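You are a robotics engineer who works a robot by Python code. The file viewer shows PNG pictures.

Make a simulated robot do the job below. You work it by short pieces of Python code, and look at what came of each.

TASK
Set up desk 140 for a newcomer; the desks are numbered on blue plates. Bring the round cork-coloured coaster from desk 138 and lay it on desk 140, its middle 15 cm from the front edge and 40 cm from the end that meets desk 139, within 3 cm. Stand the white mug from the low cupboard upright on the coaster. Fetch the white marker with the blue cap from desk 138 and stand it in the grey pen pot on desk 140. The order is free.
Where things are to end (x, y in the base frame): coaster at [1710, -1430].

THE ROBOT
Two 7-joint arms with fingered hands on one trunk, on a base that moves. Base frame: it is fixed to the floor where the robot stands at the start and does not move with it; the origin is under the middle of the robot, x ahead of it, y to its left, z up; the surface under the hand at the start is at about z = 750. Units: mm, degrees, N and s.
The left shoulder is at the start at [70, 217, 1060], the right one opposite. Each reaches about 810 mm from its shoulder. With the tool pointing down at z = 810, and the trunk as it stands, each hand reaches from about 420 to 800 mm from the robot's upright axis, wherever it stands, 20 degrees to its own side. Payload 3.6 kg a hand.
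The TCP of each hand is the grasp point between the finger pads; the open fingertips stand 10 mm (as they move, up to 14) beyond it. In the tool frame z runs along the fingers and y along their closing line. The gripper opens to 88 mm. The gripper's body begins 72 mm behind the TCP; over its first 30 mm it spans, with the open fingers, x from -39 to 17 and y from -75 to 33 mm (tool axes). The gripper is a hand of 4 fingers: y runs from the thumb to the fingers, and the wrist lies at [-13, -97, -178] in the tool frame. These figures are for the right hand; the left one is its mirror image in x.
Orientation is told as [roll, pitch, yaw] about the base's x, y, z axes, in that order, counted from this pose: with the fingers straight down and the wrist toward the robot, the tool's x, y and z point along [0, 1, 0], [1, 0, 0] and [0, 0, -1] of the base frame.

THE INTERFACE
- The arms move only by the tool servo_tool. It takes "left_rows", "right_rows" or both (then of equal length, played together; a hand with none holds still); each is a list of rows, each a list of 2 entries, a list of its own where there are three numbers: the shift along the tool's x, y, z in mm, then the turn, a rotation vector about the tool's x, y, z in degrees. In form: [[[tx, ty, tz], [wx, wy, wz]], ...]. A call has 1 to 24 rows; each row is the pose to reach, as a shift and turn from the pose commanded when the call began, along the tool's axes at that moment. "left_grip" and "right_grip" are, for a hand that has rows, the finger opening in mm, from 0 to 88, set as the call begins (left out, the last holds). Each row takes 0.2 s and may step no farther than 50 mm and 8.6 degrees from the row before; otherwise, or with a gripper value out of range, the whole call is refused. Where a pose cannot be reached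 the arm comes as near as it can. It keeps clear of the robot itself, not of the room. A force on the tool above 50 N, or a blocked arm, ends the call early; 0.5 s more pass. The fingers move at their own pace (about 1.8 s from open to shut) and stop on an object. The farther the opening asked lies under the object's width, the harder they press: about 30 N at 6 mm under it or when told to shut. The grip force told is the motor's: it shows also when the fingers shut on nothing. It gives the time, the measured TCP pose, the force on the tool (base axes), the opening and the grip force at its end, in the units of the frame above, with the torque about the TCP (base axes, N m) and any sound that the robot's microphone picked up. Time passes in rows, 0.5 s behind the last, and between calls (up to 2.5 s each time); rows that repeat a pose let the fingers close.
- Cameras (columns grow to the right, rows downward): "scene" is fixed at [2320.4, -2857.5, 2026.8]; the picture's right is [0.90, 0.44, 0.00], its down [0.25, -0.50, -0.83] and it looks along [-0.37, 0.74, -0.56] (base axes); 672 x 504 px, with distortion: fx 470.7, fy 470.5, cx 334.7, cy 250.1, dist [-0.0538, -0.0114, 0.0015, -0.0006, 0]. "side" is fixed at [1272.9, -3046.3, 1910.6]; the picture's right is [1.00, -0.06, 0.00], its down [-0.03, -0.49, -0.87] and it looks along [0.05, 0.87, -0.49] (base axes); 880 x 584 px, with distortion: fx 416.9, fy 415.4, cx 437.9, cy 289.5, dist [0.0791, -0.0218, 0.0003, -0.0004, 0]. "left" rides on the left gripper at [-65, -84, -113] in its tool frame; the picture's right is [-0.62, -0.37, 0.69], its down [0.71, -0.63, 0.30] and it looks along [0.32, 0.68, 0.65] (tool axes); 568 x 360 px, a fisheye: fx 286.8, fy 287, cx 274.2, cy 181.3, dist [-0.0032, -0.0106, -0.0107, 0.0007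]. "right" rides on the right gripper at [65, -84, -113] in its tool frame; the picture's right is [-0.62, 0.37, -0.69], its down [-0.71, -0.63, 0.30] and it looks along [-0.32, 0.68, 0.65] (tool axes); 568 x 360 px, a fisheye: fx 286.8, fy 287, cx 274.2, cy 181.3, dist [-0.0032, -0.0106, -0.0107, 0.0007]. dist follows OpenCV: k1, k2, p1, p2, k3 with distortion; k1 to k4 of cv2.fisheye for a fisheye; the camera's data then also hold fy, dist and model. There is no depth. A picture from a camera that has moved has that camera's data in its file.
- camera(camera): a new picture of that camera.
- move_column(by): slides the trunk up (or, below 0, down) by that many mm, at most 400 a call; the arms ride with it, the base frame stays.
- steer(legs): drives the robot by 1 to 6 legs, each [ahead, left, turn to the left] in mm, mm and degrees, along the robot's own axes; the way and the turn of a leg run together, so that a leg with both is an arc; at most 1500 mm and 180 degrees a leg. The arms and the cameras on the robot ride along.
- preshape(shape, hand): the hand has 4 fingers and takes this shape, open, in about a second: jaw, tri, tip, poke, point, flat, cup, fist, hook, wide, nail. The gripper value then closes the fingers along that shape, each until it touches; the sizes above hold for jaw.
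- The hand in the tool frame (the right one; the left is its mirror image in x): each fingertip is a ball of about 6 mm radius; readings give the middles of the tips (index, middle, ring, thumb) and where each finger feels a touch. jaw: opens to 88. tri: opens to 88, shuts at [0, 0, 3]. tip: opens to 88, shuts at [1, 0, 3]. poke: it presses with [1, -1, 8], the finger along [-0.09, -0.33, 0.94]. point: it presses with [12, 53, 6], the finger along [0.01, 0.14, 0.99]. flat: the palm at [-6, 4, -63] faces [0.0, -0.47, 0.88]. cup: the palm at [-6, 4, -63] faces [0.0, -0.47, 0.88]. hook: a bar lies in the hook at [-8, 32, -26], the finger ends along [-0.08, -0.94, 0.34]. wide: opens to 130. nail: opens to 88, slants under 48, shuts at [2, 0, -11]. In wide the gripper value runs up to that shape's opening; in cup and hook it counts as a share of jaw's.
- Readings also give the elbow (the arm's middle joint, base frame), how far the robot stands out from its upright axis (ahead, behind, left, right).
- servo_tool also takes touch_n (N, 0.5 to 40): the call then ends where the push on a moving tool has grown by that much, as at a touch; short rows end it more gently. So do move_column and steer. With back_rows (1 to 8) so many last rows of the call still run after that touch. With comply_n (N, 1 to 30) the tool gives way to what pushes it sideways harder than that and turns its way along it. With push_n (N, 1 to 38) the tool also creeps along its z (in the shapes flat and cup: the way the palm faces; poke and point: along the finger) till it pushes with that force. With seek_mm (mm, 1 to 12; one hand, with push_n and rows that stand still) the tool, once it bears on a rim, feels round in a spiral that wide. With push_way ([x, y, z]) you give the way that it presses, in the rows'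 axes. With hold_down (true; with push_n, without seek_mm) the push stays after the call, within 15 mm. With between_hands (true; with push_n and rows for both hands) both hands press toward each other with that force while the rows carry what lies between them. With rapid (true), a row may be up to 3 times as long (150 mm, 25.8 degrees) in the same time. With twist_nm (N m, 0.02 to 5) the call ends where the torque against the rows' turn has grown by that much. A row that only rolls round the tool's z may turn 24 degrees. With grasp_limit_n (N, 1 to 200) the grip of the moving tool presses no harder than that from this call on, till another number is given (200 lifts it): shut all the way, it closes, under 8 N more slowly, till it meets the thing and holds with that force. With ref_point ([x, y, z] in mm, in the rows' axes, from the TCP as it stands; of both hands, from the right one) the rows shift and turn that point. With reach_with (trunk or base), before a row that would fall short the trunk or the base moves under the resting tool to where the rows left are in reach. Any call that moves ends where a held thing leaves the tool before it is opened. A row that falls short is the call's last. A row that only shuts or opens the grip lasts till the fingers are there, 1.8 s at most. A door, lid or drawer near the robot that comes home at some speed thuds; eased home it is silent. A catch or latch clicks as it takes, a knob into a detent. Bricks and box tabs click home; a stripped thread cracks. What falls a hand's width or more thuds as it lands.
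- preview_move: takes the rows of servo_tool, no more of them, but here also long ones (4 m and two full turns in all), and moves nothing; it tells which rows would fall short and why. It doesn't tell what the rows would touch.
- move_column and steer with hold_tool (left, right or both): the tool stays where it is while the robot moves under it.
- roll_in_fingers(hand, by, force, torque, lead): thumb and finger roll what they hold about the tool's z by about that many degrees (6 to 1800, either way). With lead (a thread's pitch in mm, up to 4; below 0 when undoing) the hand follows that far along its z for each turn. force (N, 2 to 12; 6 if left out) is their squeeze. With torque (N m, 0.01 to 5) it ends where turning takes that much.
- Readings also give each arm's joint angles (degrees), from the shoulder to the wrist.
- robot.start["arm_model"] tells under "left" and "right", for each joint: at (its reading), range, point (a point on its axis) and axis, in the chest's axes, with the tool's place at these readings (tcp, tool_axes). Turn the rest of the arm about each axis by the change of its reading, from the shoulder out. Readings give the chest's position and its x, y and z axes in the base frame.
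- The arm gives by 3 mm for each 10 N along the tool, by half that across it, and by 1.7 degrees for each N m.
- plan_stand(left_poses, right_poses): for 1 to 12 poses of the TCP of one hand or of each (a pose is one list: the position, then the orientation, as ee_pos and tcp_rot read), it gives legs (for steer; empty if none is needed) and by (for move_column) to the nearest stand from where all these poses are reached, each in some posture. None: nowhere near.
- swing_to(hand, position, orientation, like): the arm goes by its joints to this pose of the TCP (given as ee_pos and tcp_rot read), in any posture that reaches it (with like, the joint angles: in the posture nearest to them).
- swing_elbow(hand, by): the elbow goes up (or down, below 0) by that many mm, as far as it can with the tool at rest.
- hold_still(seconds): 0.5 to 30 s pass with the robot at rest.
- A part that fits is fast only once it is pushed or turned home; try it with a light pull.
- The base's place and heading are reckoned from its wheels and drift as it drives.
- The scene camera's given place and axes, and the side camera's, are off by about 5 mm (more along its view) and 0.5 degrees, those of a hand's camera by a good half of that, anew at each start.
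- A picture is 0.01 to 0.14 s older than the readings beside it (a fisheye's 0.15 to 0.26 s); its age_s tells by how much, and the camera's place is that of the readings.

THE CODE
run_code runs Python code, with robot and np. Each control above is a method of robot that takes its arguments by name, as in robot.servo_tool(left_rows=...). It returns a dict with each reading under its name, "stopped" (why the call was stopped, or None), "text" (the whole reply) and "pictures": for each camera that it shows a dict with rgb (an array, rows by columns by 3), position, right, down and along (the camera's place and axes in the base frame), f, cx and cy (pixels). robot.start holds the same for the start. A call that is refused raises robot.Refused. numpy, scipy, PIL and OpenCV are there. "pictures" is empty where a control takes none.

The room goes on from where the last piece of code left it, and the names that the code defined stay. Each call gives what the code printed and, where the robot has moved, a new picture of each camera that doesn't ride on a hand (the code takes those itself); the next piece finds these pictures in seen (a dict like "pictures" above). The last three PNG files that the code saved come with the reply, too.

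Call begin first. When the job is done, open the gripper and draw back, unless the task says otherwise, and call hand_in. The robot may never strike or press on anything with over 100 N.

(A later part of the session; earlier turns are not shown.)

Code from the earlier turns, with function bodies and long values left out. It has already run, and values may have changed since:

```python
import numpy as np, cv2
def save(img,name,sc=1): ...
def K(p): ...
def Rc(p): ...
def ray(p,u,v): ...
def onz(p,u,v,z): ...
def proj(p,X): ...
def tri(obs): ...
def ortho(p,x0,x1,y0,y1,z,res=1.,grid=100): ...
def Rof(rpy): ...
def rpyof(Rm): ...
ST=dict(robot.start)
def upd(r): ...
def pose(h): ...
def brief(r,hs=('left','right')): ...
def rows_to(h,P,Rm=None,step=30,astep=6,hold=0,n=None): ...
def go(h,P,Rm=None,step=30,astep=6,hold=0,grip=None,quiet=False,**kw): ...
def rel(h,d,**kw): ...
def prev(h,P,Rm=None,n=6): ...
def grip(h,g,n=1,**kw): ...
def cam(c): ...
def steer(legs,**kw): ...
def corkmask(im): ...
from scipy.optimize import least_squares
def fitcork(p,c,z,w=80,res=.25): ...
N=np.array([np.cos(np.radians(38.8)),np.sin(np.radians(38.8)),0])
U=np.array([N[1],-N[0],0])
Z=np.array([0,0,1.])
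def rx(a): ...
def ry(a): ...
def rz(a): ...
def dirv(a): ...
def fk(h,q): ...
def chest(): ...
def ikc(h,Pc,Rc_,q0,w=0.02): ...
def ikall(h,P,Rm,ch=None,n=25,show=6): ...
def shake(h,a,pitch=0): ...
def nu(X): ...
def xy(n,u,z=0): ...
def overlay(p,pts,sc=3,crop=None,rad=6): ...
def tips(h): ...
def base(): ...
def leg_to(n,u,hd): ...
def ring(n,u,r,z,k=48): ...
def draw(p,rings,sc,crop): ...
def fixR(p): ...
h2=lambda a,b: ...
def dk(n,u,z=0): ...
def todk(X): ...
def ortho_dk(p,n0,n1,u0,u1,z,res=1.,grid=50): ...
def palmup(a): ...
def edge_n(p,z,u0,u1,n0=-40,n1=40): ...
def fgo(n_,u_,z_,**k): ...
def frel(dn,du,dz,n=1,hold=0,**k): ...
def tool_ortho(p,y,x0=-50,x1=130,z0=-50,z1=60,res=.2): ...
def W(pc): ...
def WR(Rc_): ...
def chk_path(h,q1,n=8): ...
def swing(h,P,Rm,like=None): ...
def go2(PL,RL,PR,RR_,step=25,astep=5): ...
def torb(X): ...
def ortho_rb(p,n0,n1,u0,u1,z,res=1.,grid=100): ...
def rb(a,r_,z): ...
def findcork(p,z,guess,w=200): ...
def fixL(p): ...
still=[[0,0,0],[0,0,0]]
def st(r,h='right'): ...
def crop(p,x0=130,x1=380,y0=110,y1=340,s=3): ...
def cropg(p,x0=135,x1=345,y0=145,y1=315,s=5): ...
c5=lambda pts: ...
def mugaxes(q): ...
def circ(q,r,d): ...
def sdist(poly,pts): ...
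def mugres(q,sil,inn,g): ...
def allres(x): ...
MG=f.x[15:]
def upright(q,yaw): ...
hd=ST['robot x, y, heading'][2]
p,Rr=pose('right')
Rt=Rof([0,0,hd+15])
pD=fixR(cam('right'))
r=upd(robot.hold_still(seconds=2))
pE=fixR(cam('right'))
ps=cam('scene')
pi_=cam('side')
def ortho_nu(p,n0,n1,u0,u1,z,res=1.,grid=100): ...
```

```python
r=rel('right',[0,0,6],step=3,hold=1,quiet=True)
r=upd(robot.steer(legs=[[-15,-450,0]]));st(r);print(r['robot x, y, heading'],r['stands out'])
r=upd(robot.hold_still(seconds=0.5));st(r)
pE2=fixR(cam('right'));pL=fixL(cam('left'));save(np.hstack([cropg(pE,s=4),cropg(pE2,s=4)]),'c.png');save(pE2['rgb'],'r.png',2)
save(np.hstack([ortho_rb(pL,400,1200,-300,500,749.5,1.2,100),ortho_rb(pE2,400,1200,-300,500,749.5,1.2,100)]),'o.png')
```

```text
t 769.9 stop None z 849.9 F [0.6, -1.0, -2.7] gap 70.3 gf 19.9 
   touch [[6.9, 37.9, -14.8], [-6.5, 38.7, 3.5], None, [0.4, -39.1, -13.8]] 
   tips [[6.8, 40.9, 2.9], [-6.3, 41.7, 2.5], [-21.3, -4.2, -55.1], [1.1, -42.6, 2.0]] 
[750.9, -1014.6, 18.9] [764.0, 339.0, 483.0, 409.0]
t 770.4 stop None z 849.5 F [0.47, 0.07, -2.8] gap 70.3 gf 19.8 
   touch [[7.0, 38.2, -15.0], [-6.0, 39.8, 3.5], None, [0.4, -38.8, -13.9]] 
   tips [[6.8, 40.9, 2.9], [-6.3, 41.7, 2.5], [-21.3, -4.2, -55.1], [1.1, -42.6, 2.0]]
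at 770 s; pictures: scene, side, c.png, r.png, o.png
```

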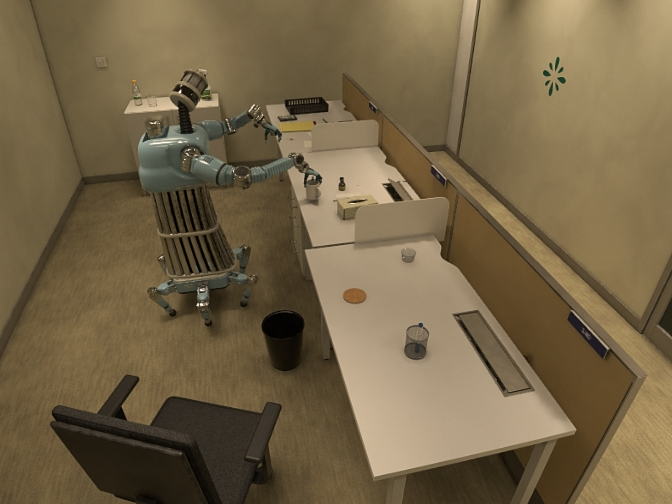

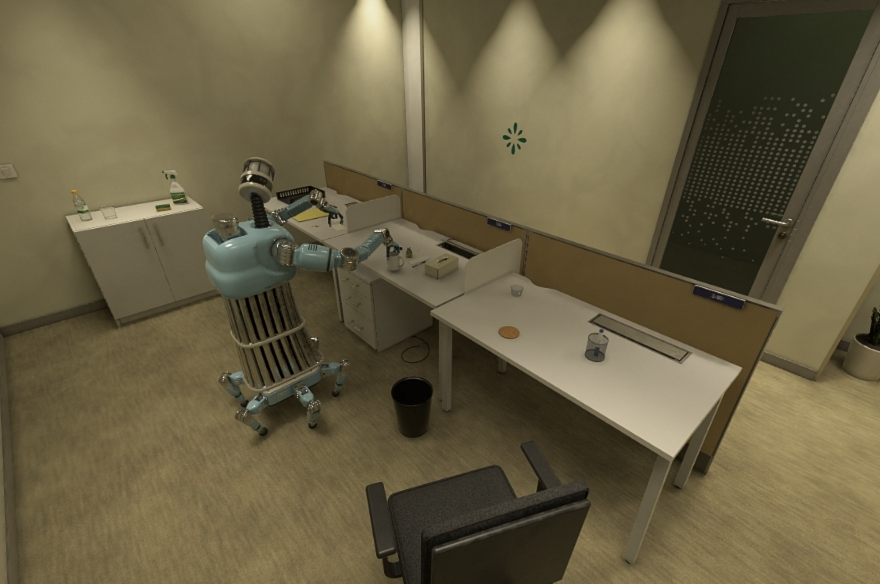

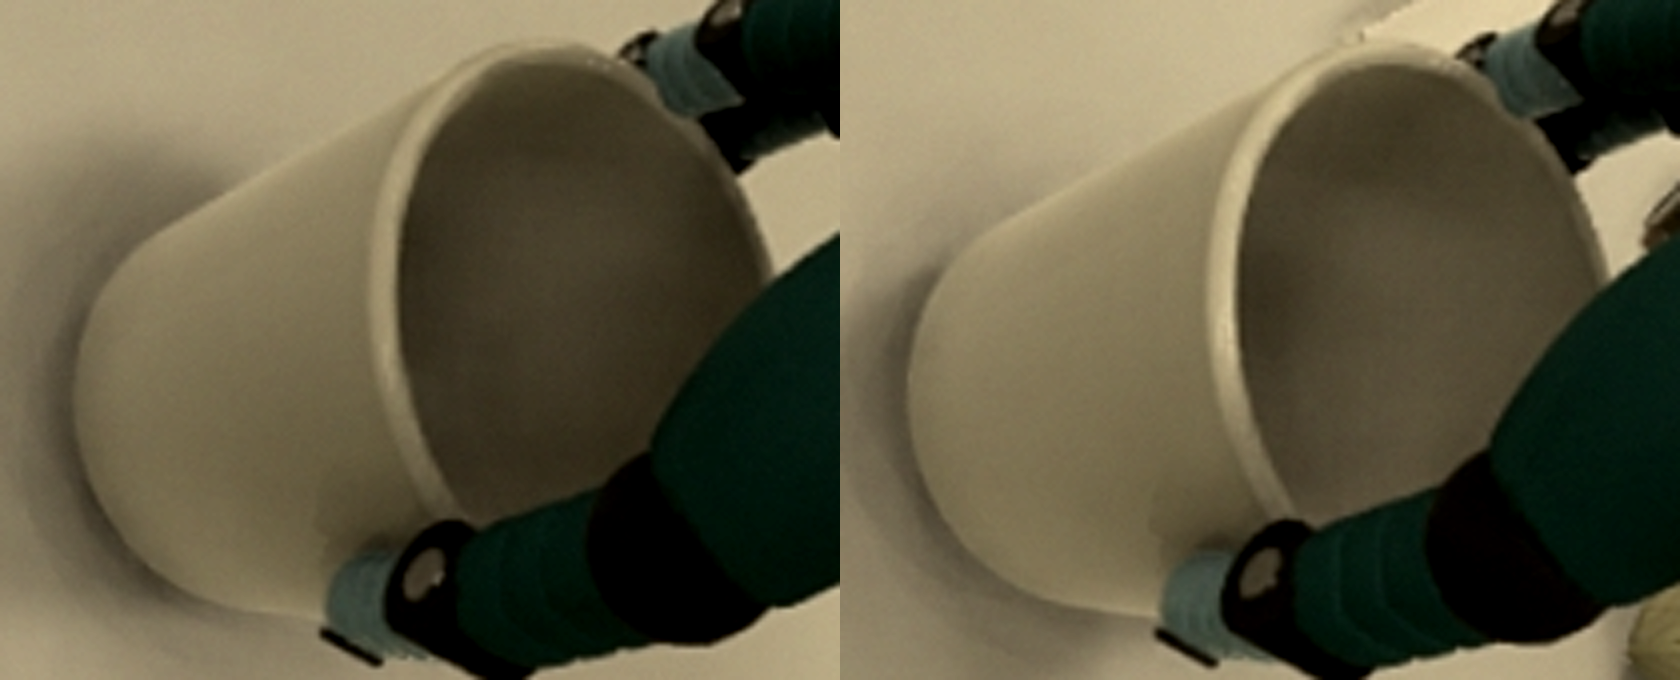

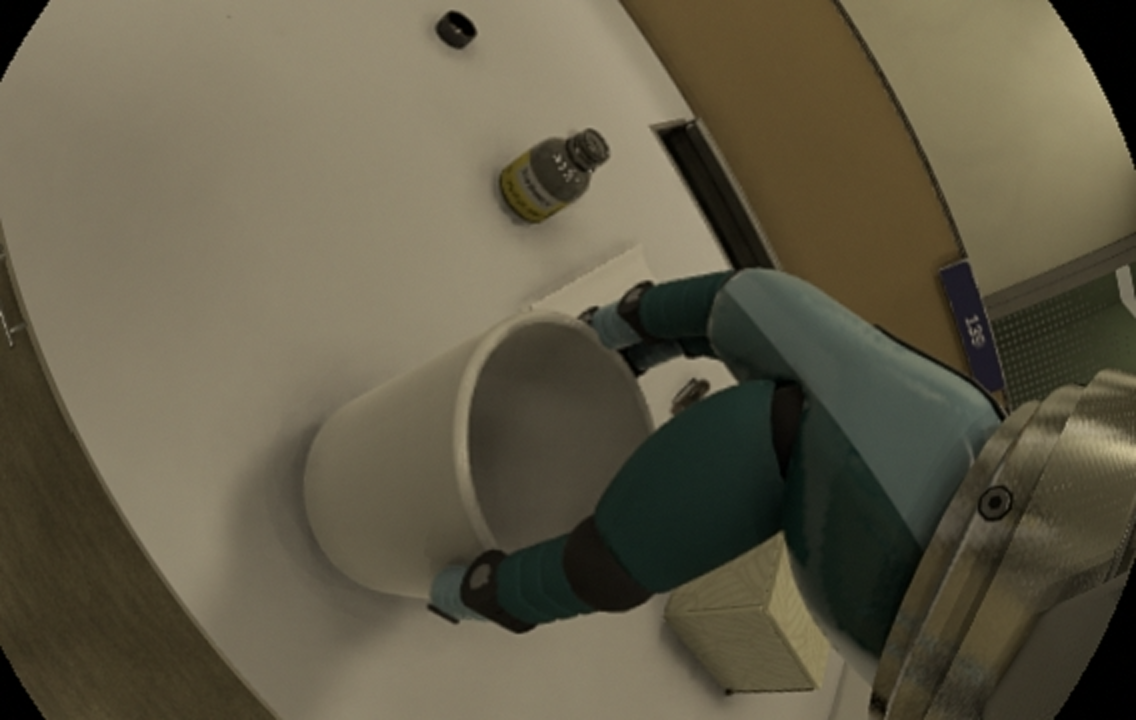

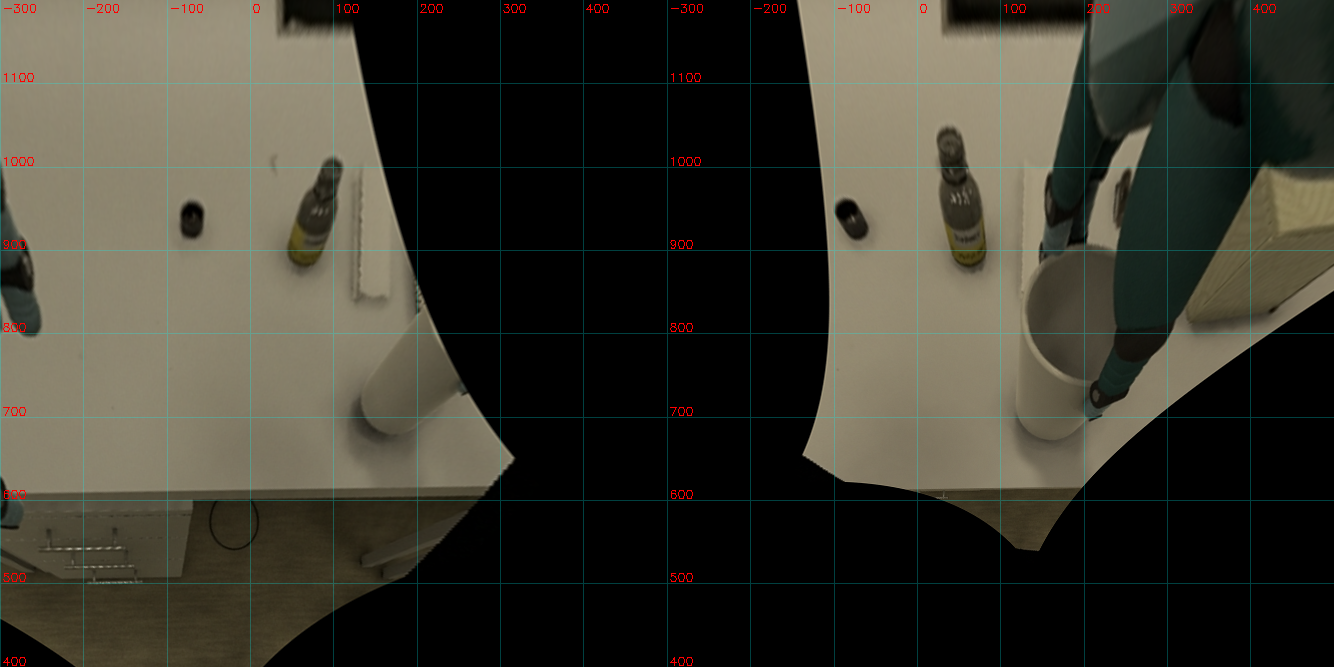

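```python
r=rel('right',[0,0,50],step=10,hold=1,quiet=True)
r=upd(robot.steer(legs=[[-85,0,0],[0,-725,0]]));st(r);print(r['robot x, y, heading'],r['stands out'])
r=upd(robot.hold_still(seconds=0.5));st(r)
pE3=fixR(cam('right'));pL=fixL(cam('left'));save(pE3['rgb'],'r.png',2)
save(np.hstack([ortho_rb(pL,400,1200,-300,500,740,1.2,100),ortho_rb(pE3,400,1200,-300,500,740,1.2,100)]),'o.png')
save(np.hstack([ortho_rb(pL,100,900,-500,300,262,1.2,100),ortho_rb(pE3,100,900,-500,300,262,1.2,100)]),'b.png')
```

```text
t 782.7 stop None z 897.9 F [0.0, 0.3, -2.5] gap 70.3 gf 20.1 
   touch [[6.3, 37.7, 3.2], [-6.4, 38.7, 2.6], None, [-0.1, -38.8, -3.2]] 
   tips [[6.6, 41.7, 3.8], [-6.3, 41.7, 2.5], [-21.3, -4.2, -55.1], [1.1, -42.6, 2.0]] 
[899.1, -1732.3, 17.4] [766.0, 338.0, 482.0, 409.0]
t 783.2 stop None z 897.9 F [0.44, -0.16, -2.84] gap 70.3 gf 20.3 
   touch [[6.7, 38.0, 2.2], [-5.9, 38.5, 2.7], None, [0.2, -38.9, -3.0]] 
   tips [[6.6, 41.7, 3.8], [-6.3, 41.7, 2.5], [-21.3, -4.2, -55.1], [1.1, -42.6, 2.0]]
at 783 s; pictures: scene, side, r.png, o.png, b.png
```

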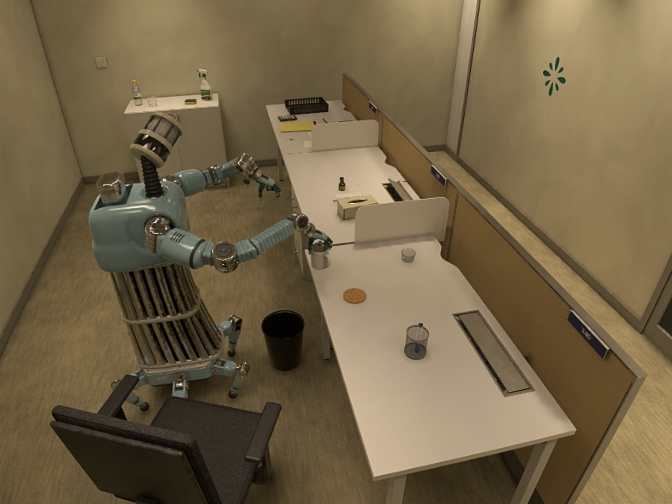

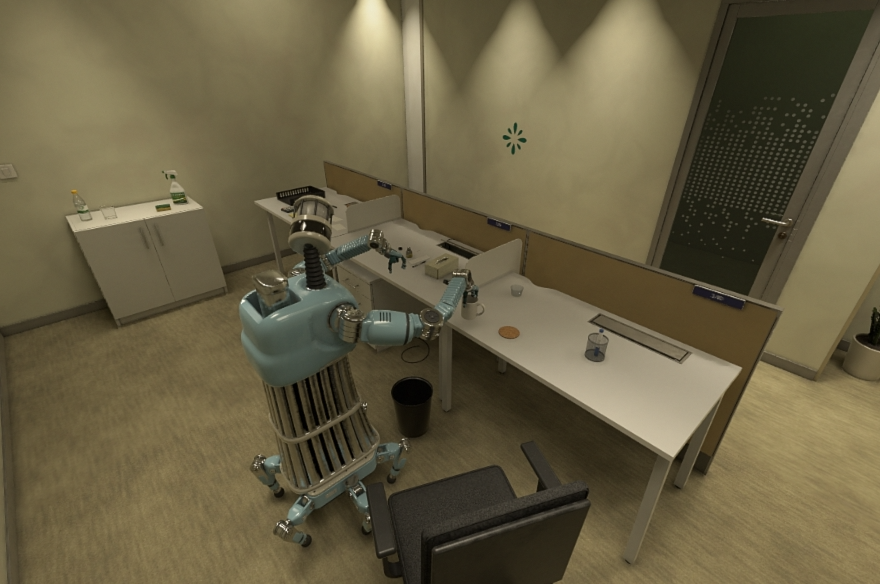

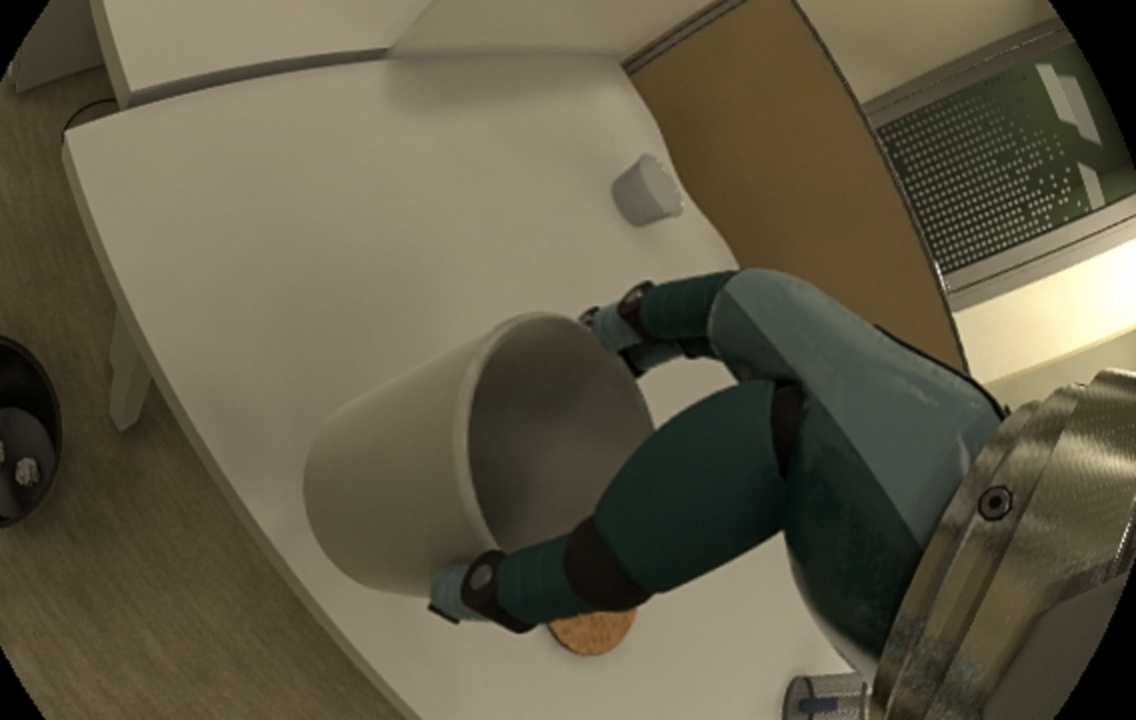

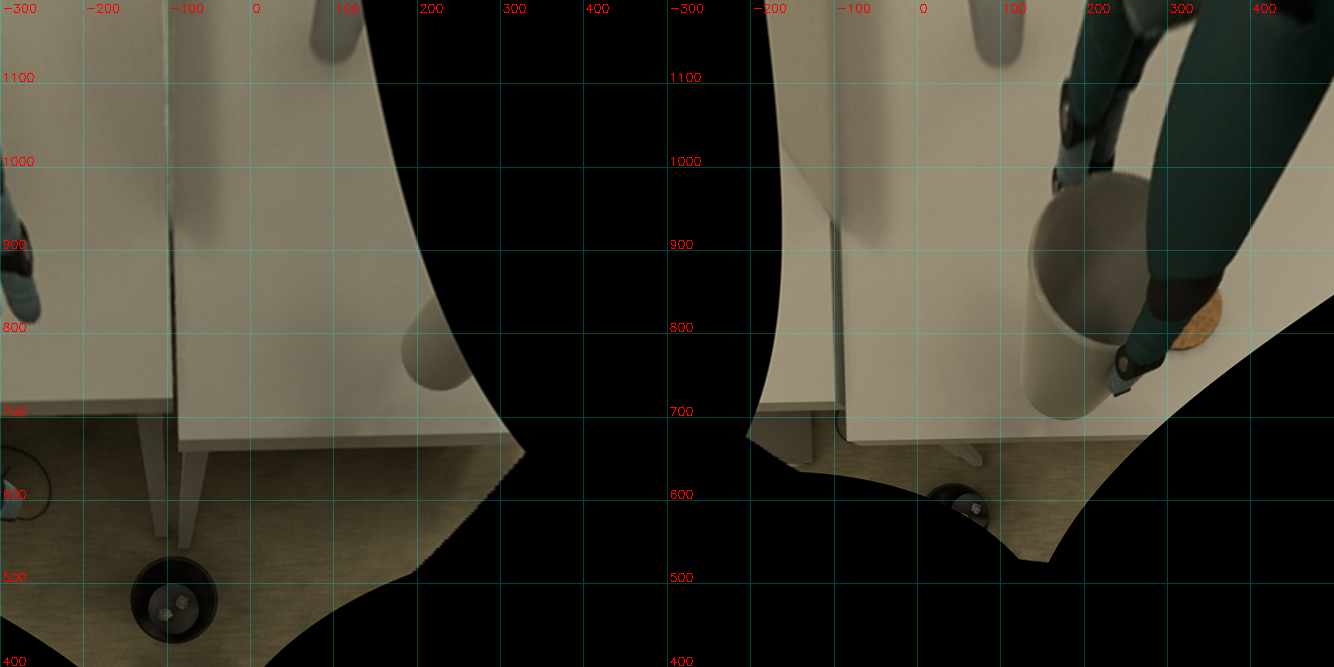

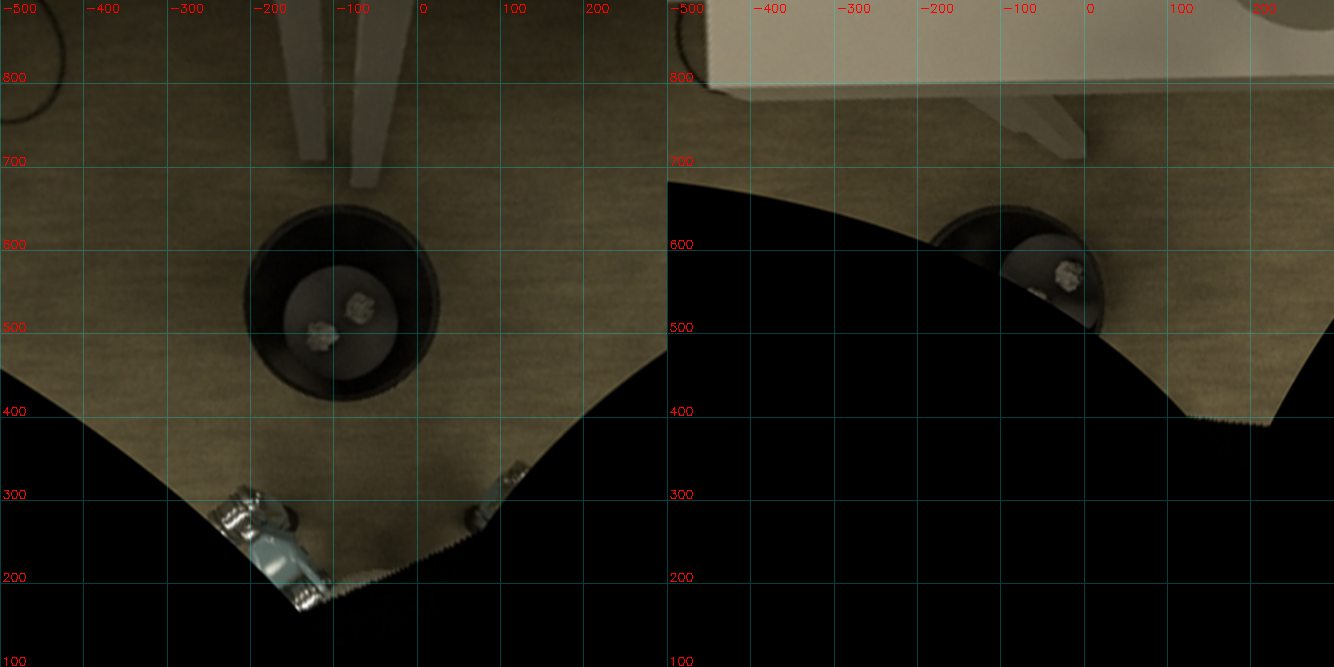

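```python
r=upd(robot.steer(legs=[[75,0,0],[0,0,13]]));st(r);print(r['robot x, y, heading'],r['stands out'])
hd=ST['robot x, y, heading'][2]
a_=np.radians(13);cg=(755*np.cos(a_)-315*np.sin(a_),755*np.sin(a_)+315*np.cos(a_));print(cg)
for dy in (15,0,-13):
    prev('right',rb(cg[0],cg[1],828),Rof([0,0,hd+dy]))
r=upd(robot.hold_still(seconds=0.5));st(r)
pE4=fixR(cam('right'));save(pE4['rgb'],'r.png',2)
```

```text
t 786.6 stop None z 899.4 F [0.3, 0.2, -2.9] gap 70.3 gf 19.9 
   touch [[5.7, 37.6, 3.4], [-6.9, 38.9, 2.6], None, [-0.5, -40.0, -2.7]] 
   tips [[6.6, 41.7, 3.8], [-6.3, 41.7, 2.5], [-21.3, -4.2, -55.1], [1.1, -42.6, 2.0]] 
[972.6, -1707.0, 30.0] [765.0, 334.0, 482.0, 410.0]
(np.float64(664.7898167945351), np.float64(476.76461643696723))
every row is in reach
right fingertips at the last pose, as now bent (base frame): [[1810.0, -1753.0, 825.0], [1821.0, -1762.0, 825.0], [1798.0, -1804.0, 883.0], [1755.0, -1816.0, 826.0]]
every row is in reach
right fingertips at the last pose, as now bent (base frame): [[1818.0, -1760.0, 825.0], [1826.0, -1772.0, 825.0], [1793.0, -1807.0, 883.0], [1748.0, -1807.0, 826.0]]
every row is in reach
right fingertips at the last pose, as now bent (base frame): [[1823.0, -1768.0, 825.0], [1828.0, -1781.0, 825.0], [1788.0, -1808.0, 883.0], [1745.0, -1798.0, 826.0]]
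t 787.1 stop None z 899.5 F [0.18, -0.74, -3.03] gap 70.3 gf 20.0 
   touch [[6.1, 37.9, 2.6], [-7.8, 39.5, 2.4], None, [-1.0, -38.4, -2.7]] 
   tips [[6.6, 41.7, 3.8], [-6.3, 41.7, 2.5], [-21.3, -4.2, -55.1], [1.1, -42.6, 2.0]]
at 787 s; pictures: scene, side, r.png
```

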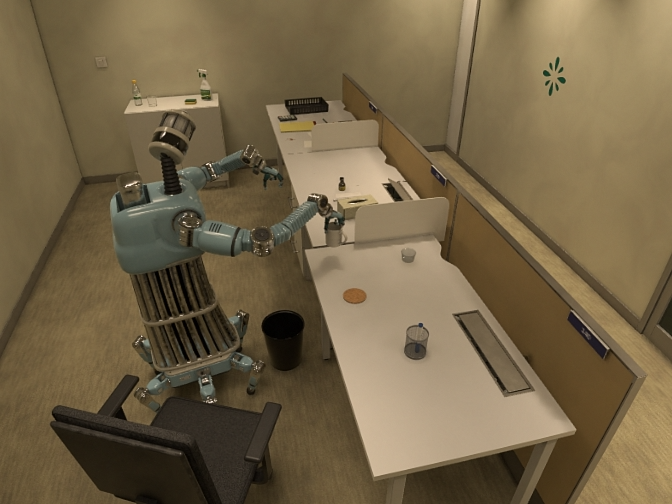

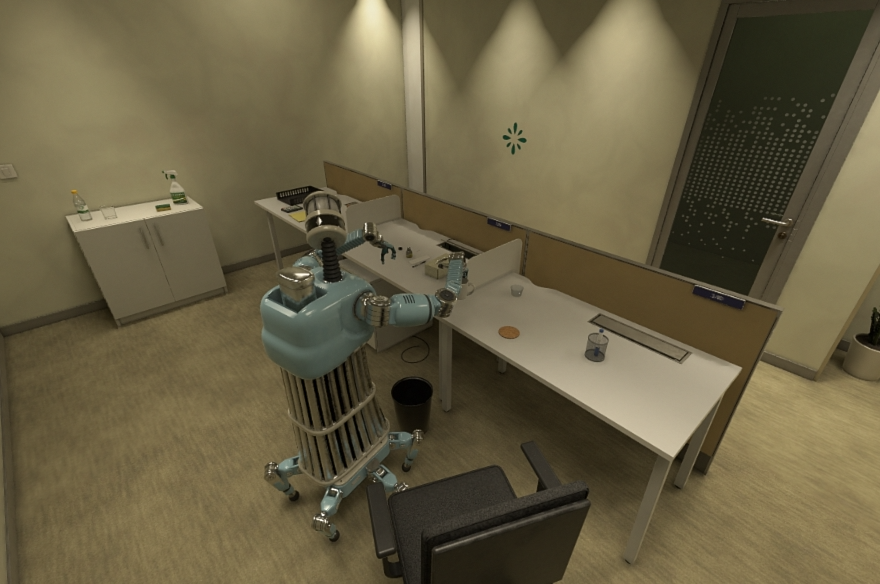

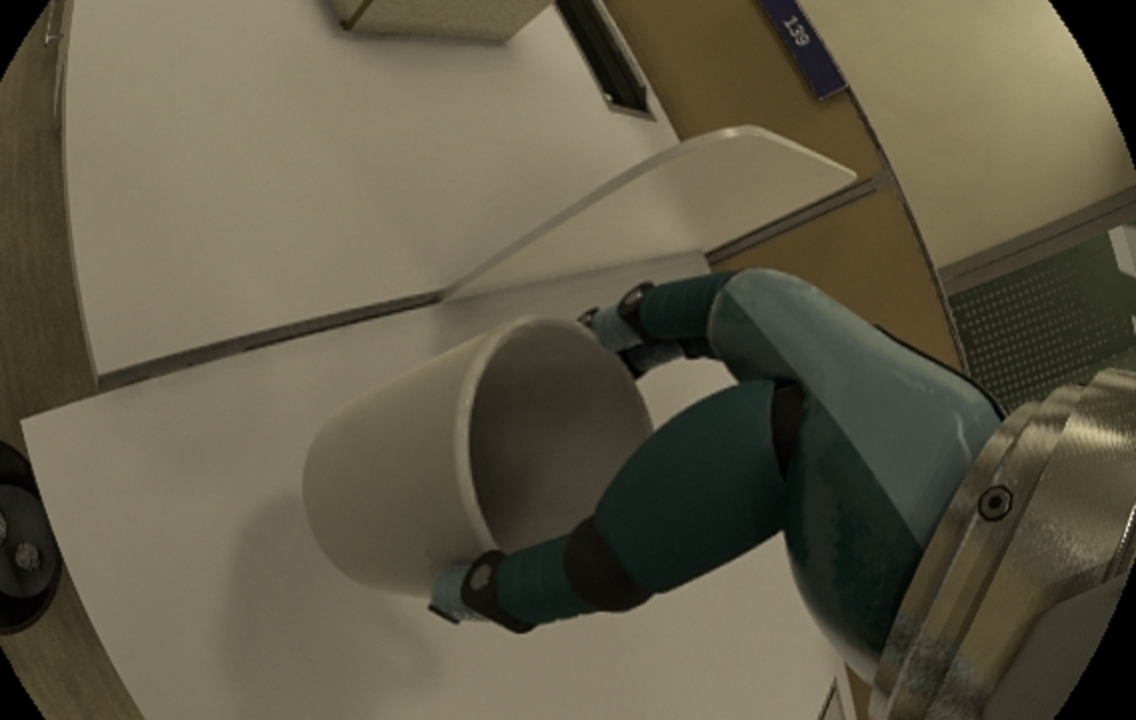

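```python
Rp=Rof([0,0,hd-5])
r=go('right',rb(cg[0]-15,cg[1]+100,900),Rp,step=20,astep=2,hold=2);st(r)
r=upd(robot.hold_still(seconds=0.5))
pF=fixR(cam('right'));save(pF['rgb'],'r.png',2)
cc=fitcork(pF,rb(cg[0],cg[1],0)[:2],745.5,w=85);print(cc,torb([cc[0],cc[1],745.5]))
save(ortho_rb(pF,cg[0]-120,cg[0]+120,cg[1]-120,cg[1]+160,745.5,.3,20),'o.png');save(cropg(pF),'c.png')
```

```text
t=793.4 stop=None base=[972.6, -1707.0, 30.0] chestz=1073.2
  right pos [1822.1, -1882.5, 899.9] rot [-0.2, -0.1, 25.1] F [-0.5, 0.3, -3.8] T [0.01, 0.02, -0.02] gap 70.3 gf 20.1
     J [80.8, 39.2, -10.8, 14.8, 36.2, -65.1, -33.7] elb [1418.5, -1895.9, 1065.0]
  * left_mean force: [-0.23, 0.25, -0.2]
  * right_mean force: [0.11, -0.01, -2.95]
  * right_touch: [[7.5, 38.8, 2.9], [-7.1, 38.6, 3.2], None, [-1.2, -39.2, -4.1]]
  * right joints allow a turn about the tool's z of: [60.0, 0.0]
t 793.4 stop None z 899.9 F [0.11, -0.01, -2.95] gap 70.3 gf 20.1 
   touch [[7.5, 38.8, 2.9], [-7.1, 38.6, 3.2], None, [-1.2, -39.2, -4.1]] 
   tips [[7.8, 41.3, 3.5], [-6.3, 41.7, 2.5], [-21.3, -4.2, -55.1], [1.2, -43.1, 2.2]] 
[ 1784.6 -1782.1    49.8] [665.6 471.1 745.5]
at 794 s; pictures: scene, side, r.png, o.png, c.png
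```

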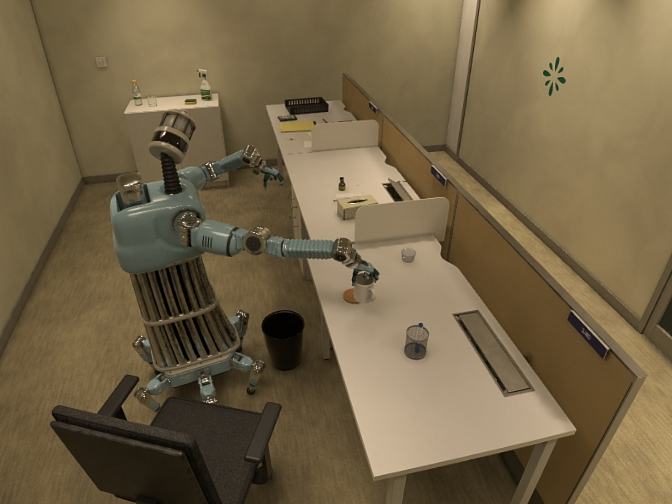

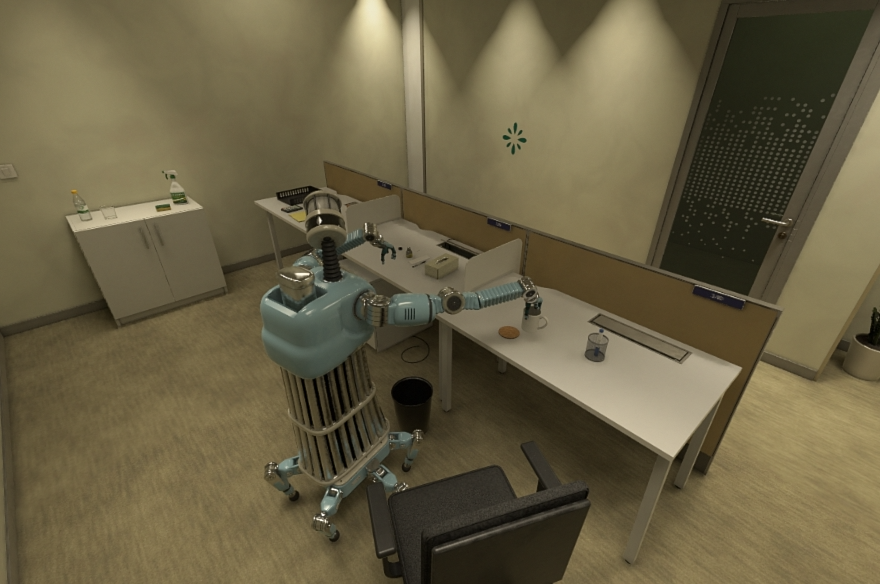

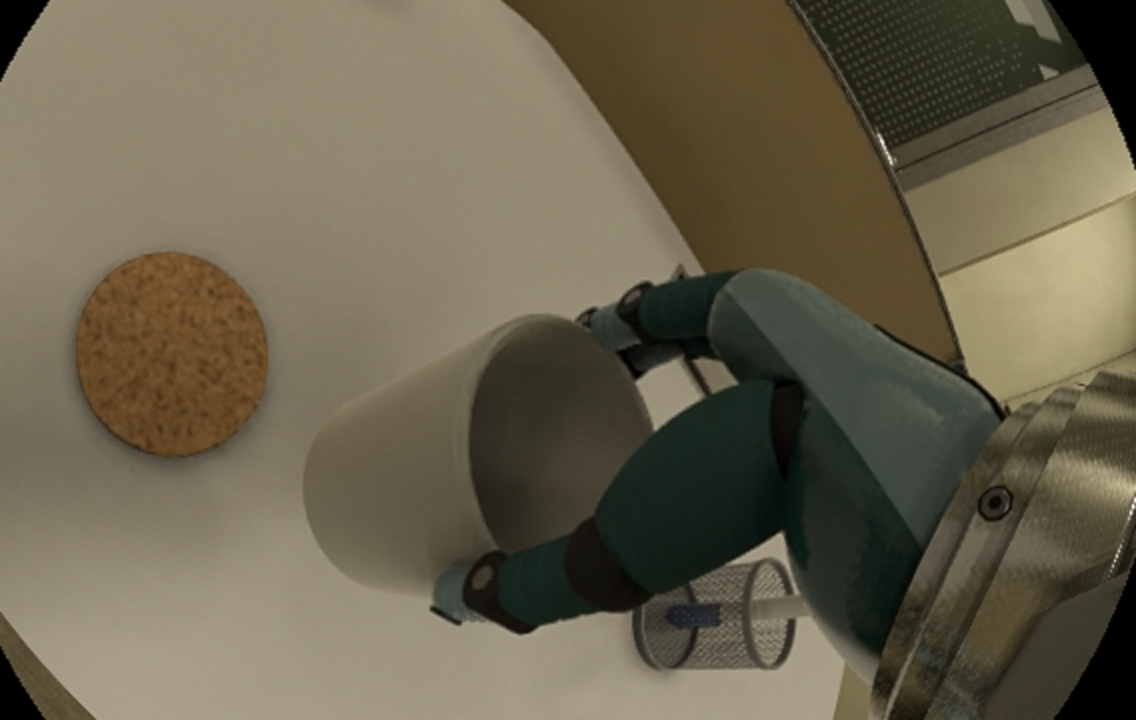

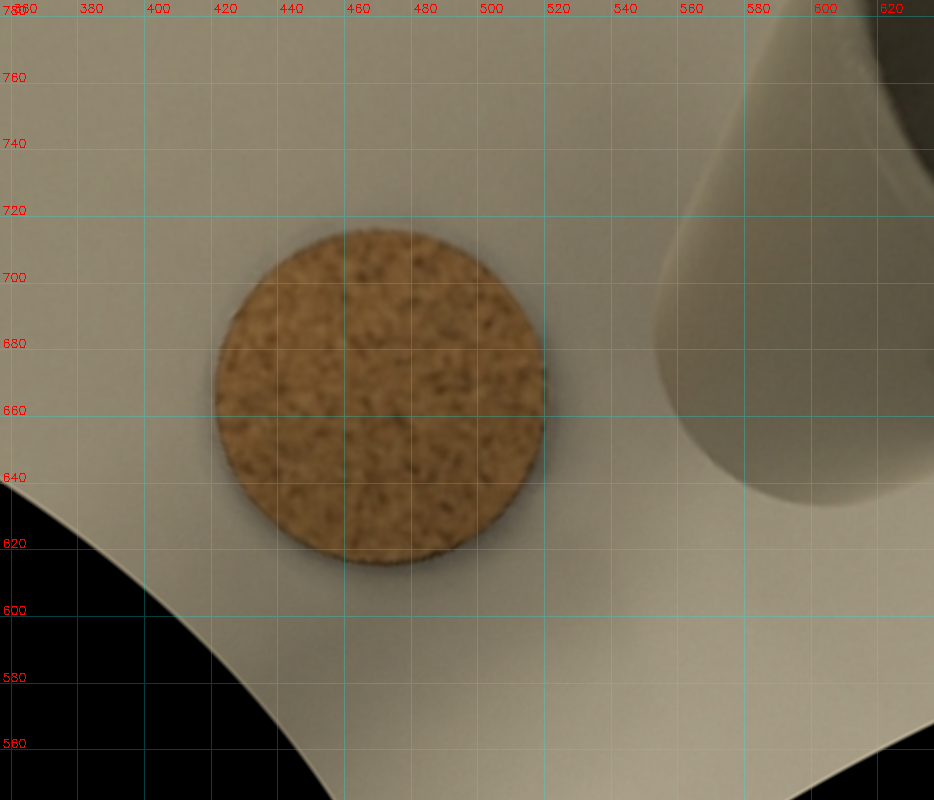

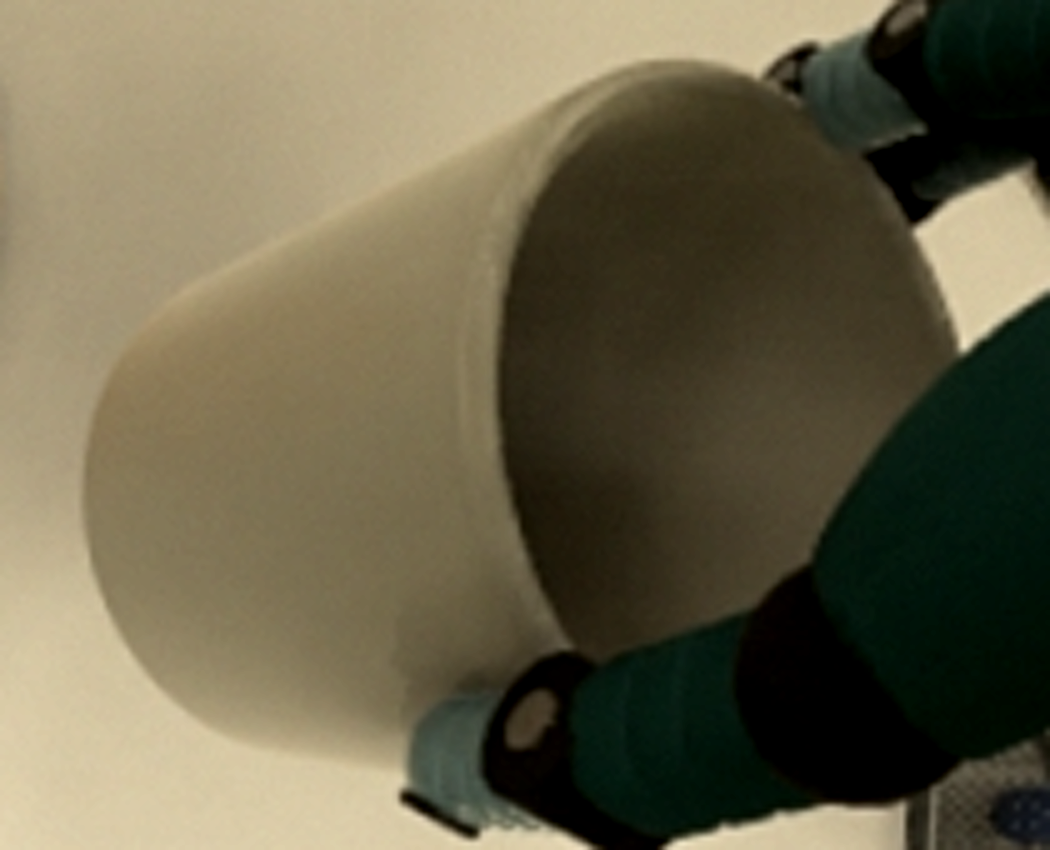

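```python
DD=(c5([(84,490),(100,400),(140,330),(200,282),(330,215),(460,150),(600,76),(680,58),(750,74),(870,165),(920,250),(958,345),(100,590),(150,675),(220,735),(300,756),(390,768)]),c5([(499,370),(510,270),(545,180),(600,115),(505,470),(530,560),(565,630)]))
def jac(fn): return lambda x:np.stack([(fn(x+.05*e)-fn(x-.05*e))/.1 for e in np.eye(len(x))],1)
fn=lambda q:mugres(q,*DD,MG)
f=least_squares(fn,[0,0,-17,2,0],jac=jac(fn));qM=f.x;print(qM.round(1),np.std(f.fun))
bot=qM[:3]+97*mugaxes(qM)[2];print('bottom centre in tool',bot)
Rp=Rof([0,0,hd-3])
Pp=np.array([cc[0],cc[1],746])-Rp@bot;print(Pp)
r=go('right',Pp+Z*50,Rp,step=15,astep=2,hold=2,quiet=True)
r=go('right',Pp+Z*12,Rp,step=8,astep=2,hold=3);st(r)
upd(robot.hold_still(seconds=0.5))
pG=fixR(cam('right'));save(pG['rgb'],'r.png',2)
p,Rr=pose('right');print('bottom',p+Rr@bot,'coaster',cc)
save(ortho_rb(pG,cg[0]-120,cg[0]+120,cg[1]-120,cg[1]+160,745.5,.3,20),'o.png')
```

```text
[  0.1  -2.4 -17.9   3.6   0.1] 0.3337316921671652
bottom centre in tool [ 6.1 -2.2 78.9]
[ 1789.3 -1786.6   824.9]
t=797.7 stop=None base=[972.6, -1707.0, 30.0] chestz=1071.8
  right pos [1789.3, -1787.1, 836.9] rot [0.3, 0.1, 27.1] F [0.1, 0.2, -2.7] T [-0.01, -0.01, 0.05] gap 70.3 gf 21.0
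     J [53.9, 36.0, -8.7, 48.6, 38.4, -68.5, -15.4] elb [1394.4, -1897.4, 962.4]
  * left_mean force: [-0.06, -0.03, -0.04]
  * right_mean force: [0.06, 0.09, -3.11]
  * right_touch: [[7.4, 38.0, 3.2], [-6.0, 38.7, 2.6], None, [0.6, -38.7, -4.4]]
  * right joints allow a turn about the tool's z of: [80.0, -20.0]
t 797.7 stop None z 836.9 F [0.06, 0.09, -3.11] gap 70.3 gf 21.0 
   touch [[7.4, 38.0, 3.2], [-6.0, 38.7, 2.6], None, [0.6, -38.7, -4.4]] 
   tips [[6.7, 40.5, 3.2], [-6.3, 41.7, 2.5], [-21.3, -4.2, -55.1], [1.2, -43.1, 2.2]] 
bottom [ 1784.2 -1782.3   758.2] coaster [ 1784.6 -1782.1    49.8]
at 798 s; pictures: scene, side, r.png, o.png
```

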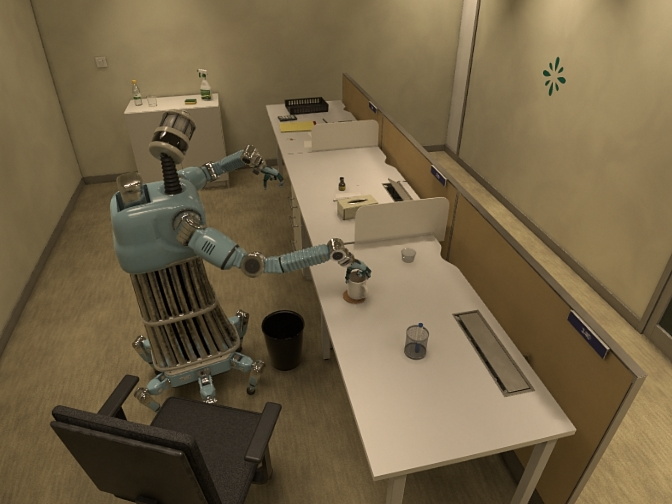

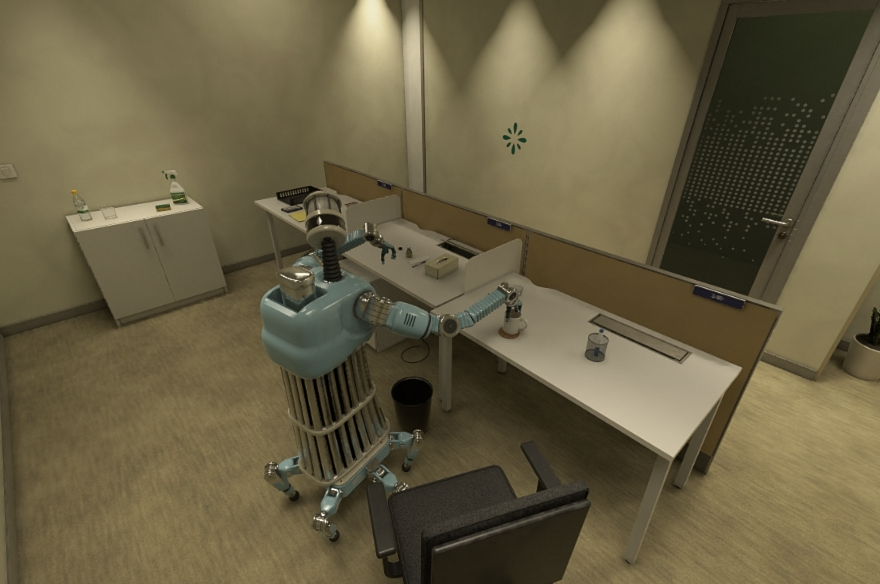

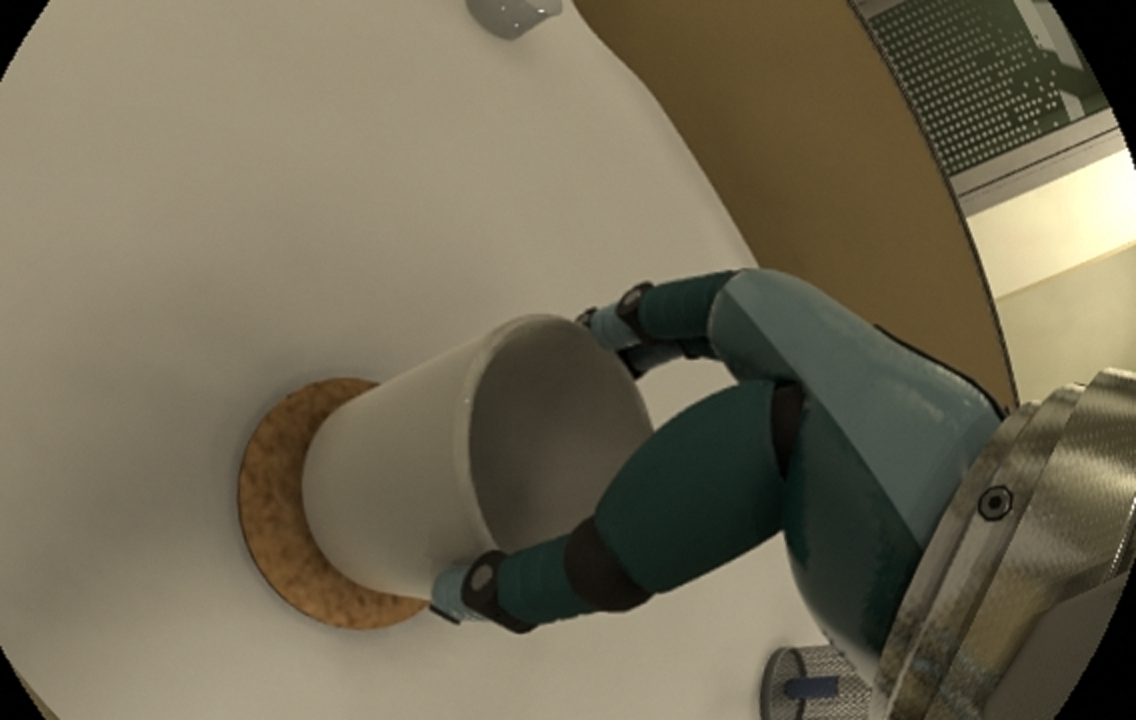

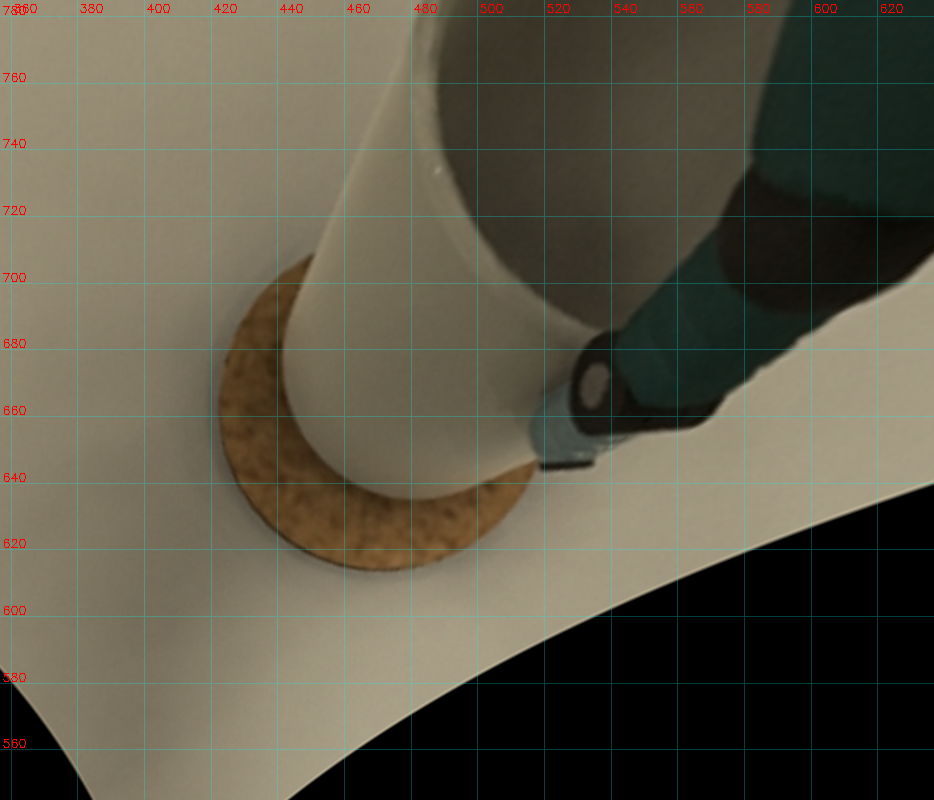

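```python
r=rel('right',[0,0,-22],step=2,touch_n=2.0,quiet=True);st(r)
r=upd(robot.hold_still(seconds=0.5));st(r)
xh=Rp[:,0]
for k in range(4):
    fz=ST.get('right_mean force',ST['right_force'])[2]
    if fz<-0.3:
        r=rel('right',1.6*xh-1.3*Z,step=1,hold=3,quiet=True);st(r)
upd(robot.hold_still(seconds=0.5))
pG=fixR(cam('right'));save(pG['rgb'],'r.png',2)
save(ortho_rb(pG,cg[0]-120,cg[0]+120,cg[1]-120,cg[1]+160,745.5,.3,20),'o.png')
```

```text
t 799.9 stop stopped in row 6 (right hand): the force on the tool changed by as much as was asked; the commanded pose now lies on the row's line, as far along as the tool got z 830.6 F [-0.3, 0.1, -2.3] gap 70.0 gf 20.2 
   touch [[6.8, 38.3, 3.6], [-6.2, 39.4, 2.7], None, [-0.7, -38.8, -4.2]] 
   tips [[6.7, 40.5, 3.2], [-6.3, 41.7, 2.5], [-21.3, -4.2, -55.1], [0.4, -43.1, 2.4]] 
t 800.4 stop None z 830.6 F [0.27, -0.17, -1.99] gap 70.0 gf 19.9 
   touch [[7.3, 37.9, 2.8], [-6.7, 38.8, 2.5], None, [0.3, -39.2, -3.6]] 
   tips [[6.7, 40.5, 3.2], [-6.3, 41.7, 2.5], [-21.3, -4.2, -55.1], [0.4, -43.1, 2.4]] 
t 801.6 stop None z 830.0 F [0.03, 0.4, -1.43] gap 70.0 gf 20.0 
   touch [[7.1, 38.1, 3.6], [-7.5, 38.4, 2.8], None, [0.1, -38.9, -3.6]] 
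   tips [[7.8, 41.0, 3.0], [-6.3, 41.7, 2.5], [-21.3, -4.2, -55.1], [0.4, -43.1, 2.4]] 
t 802.9 stop None z 830.3 F [-0.42, -0.6, -0.21] gap 70.3 gf 20.0 
   touch [[7.7, 36.9, -13.5], [-7.5, 39.1, 3.4], None, [-1.5, -38.7, -4.5]] 
   tips [[7.0, 41.3, 2.9], [-6.3, 41.7, 2.5], [-21.3, -4.2, -55.1], [0.1, -43.0, 1.2]]
at 803 s; pictures: scene, side, r.png, o.png
```

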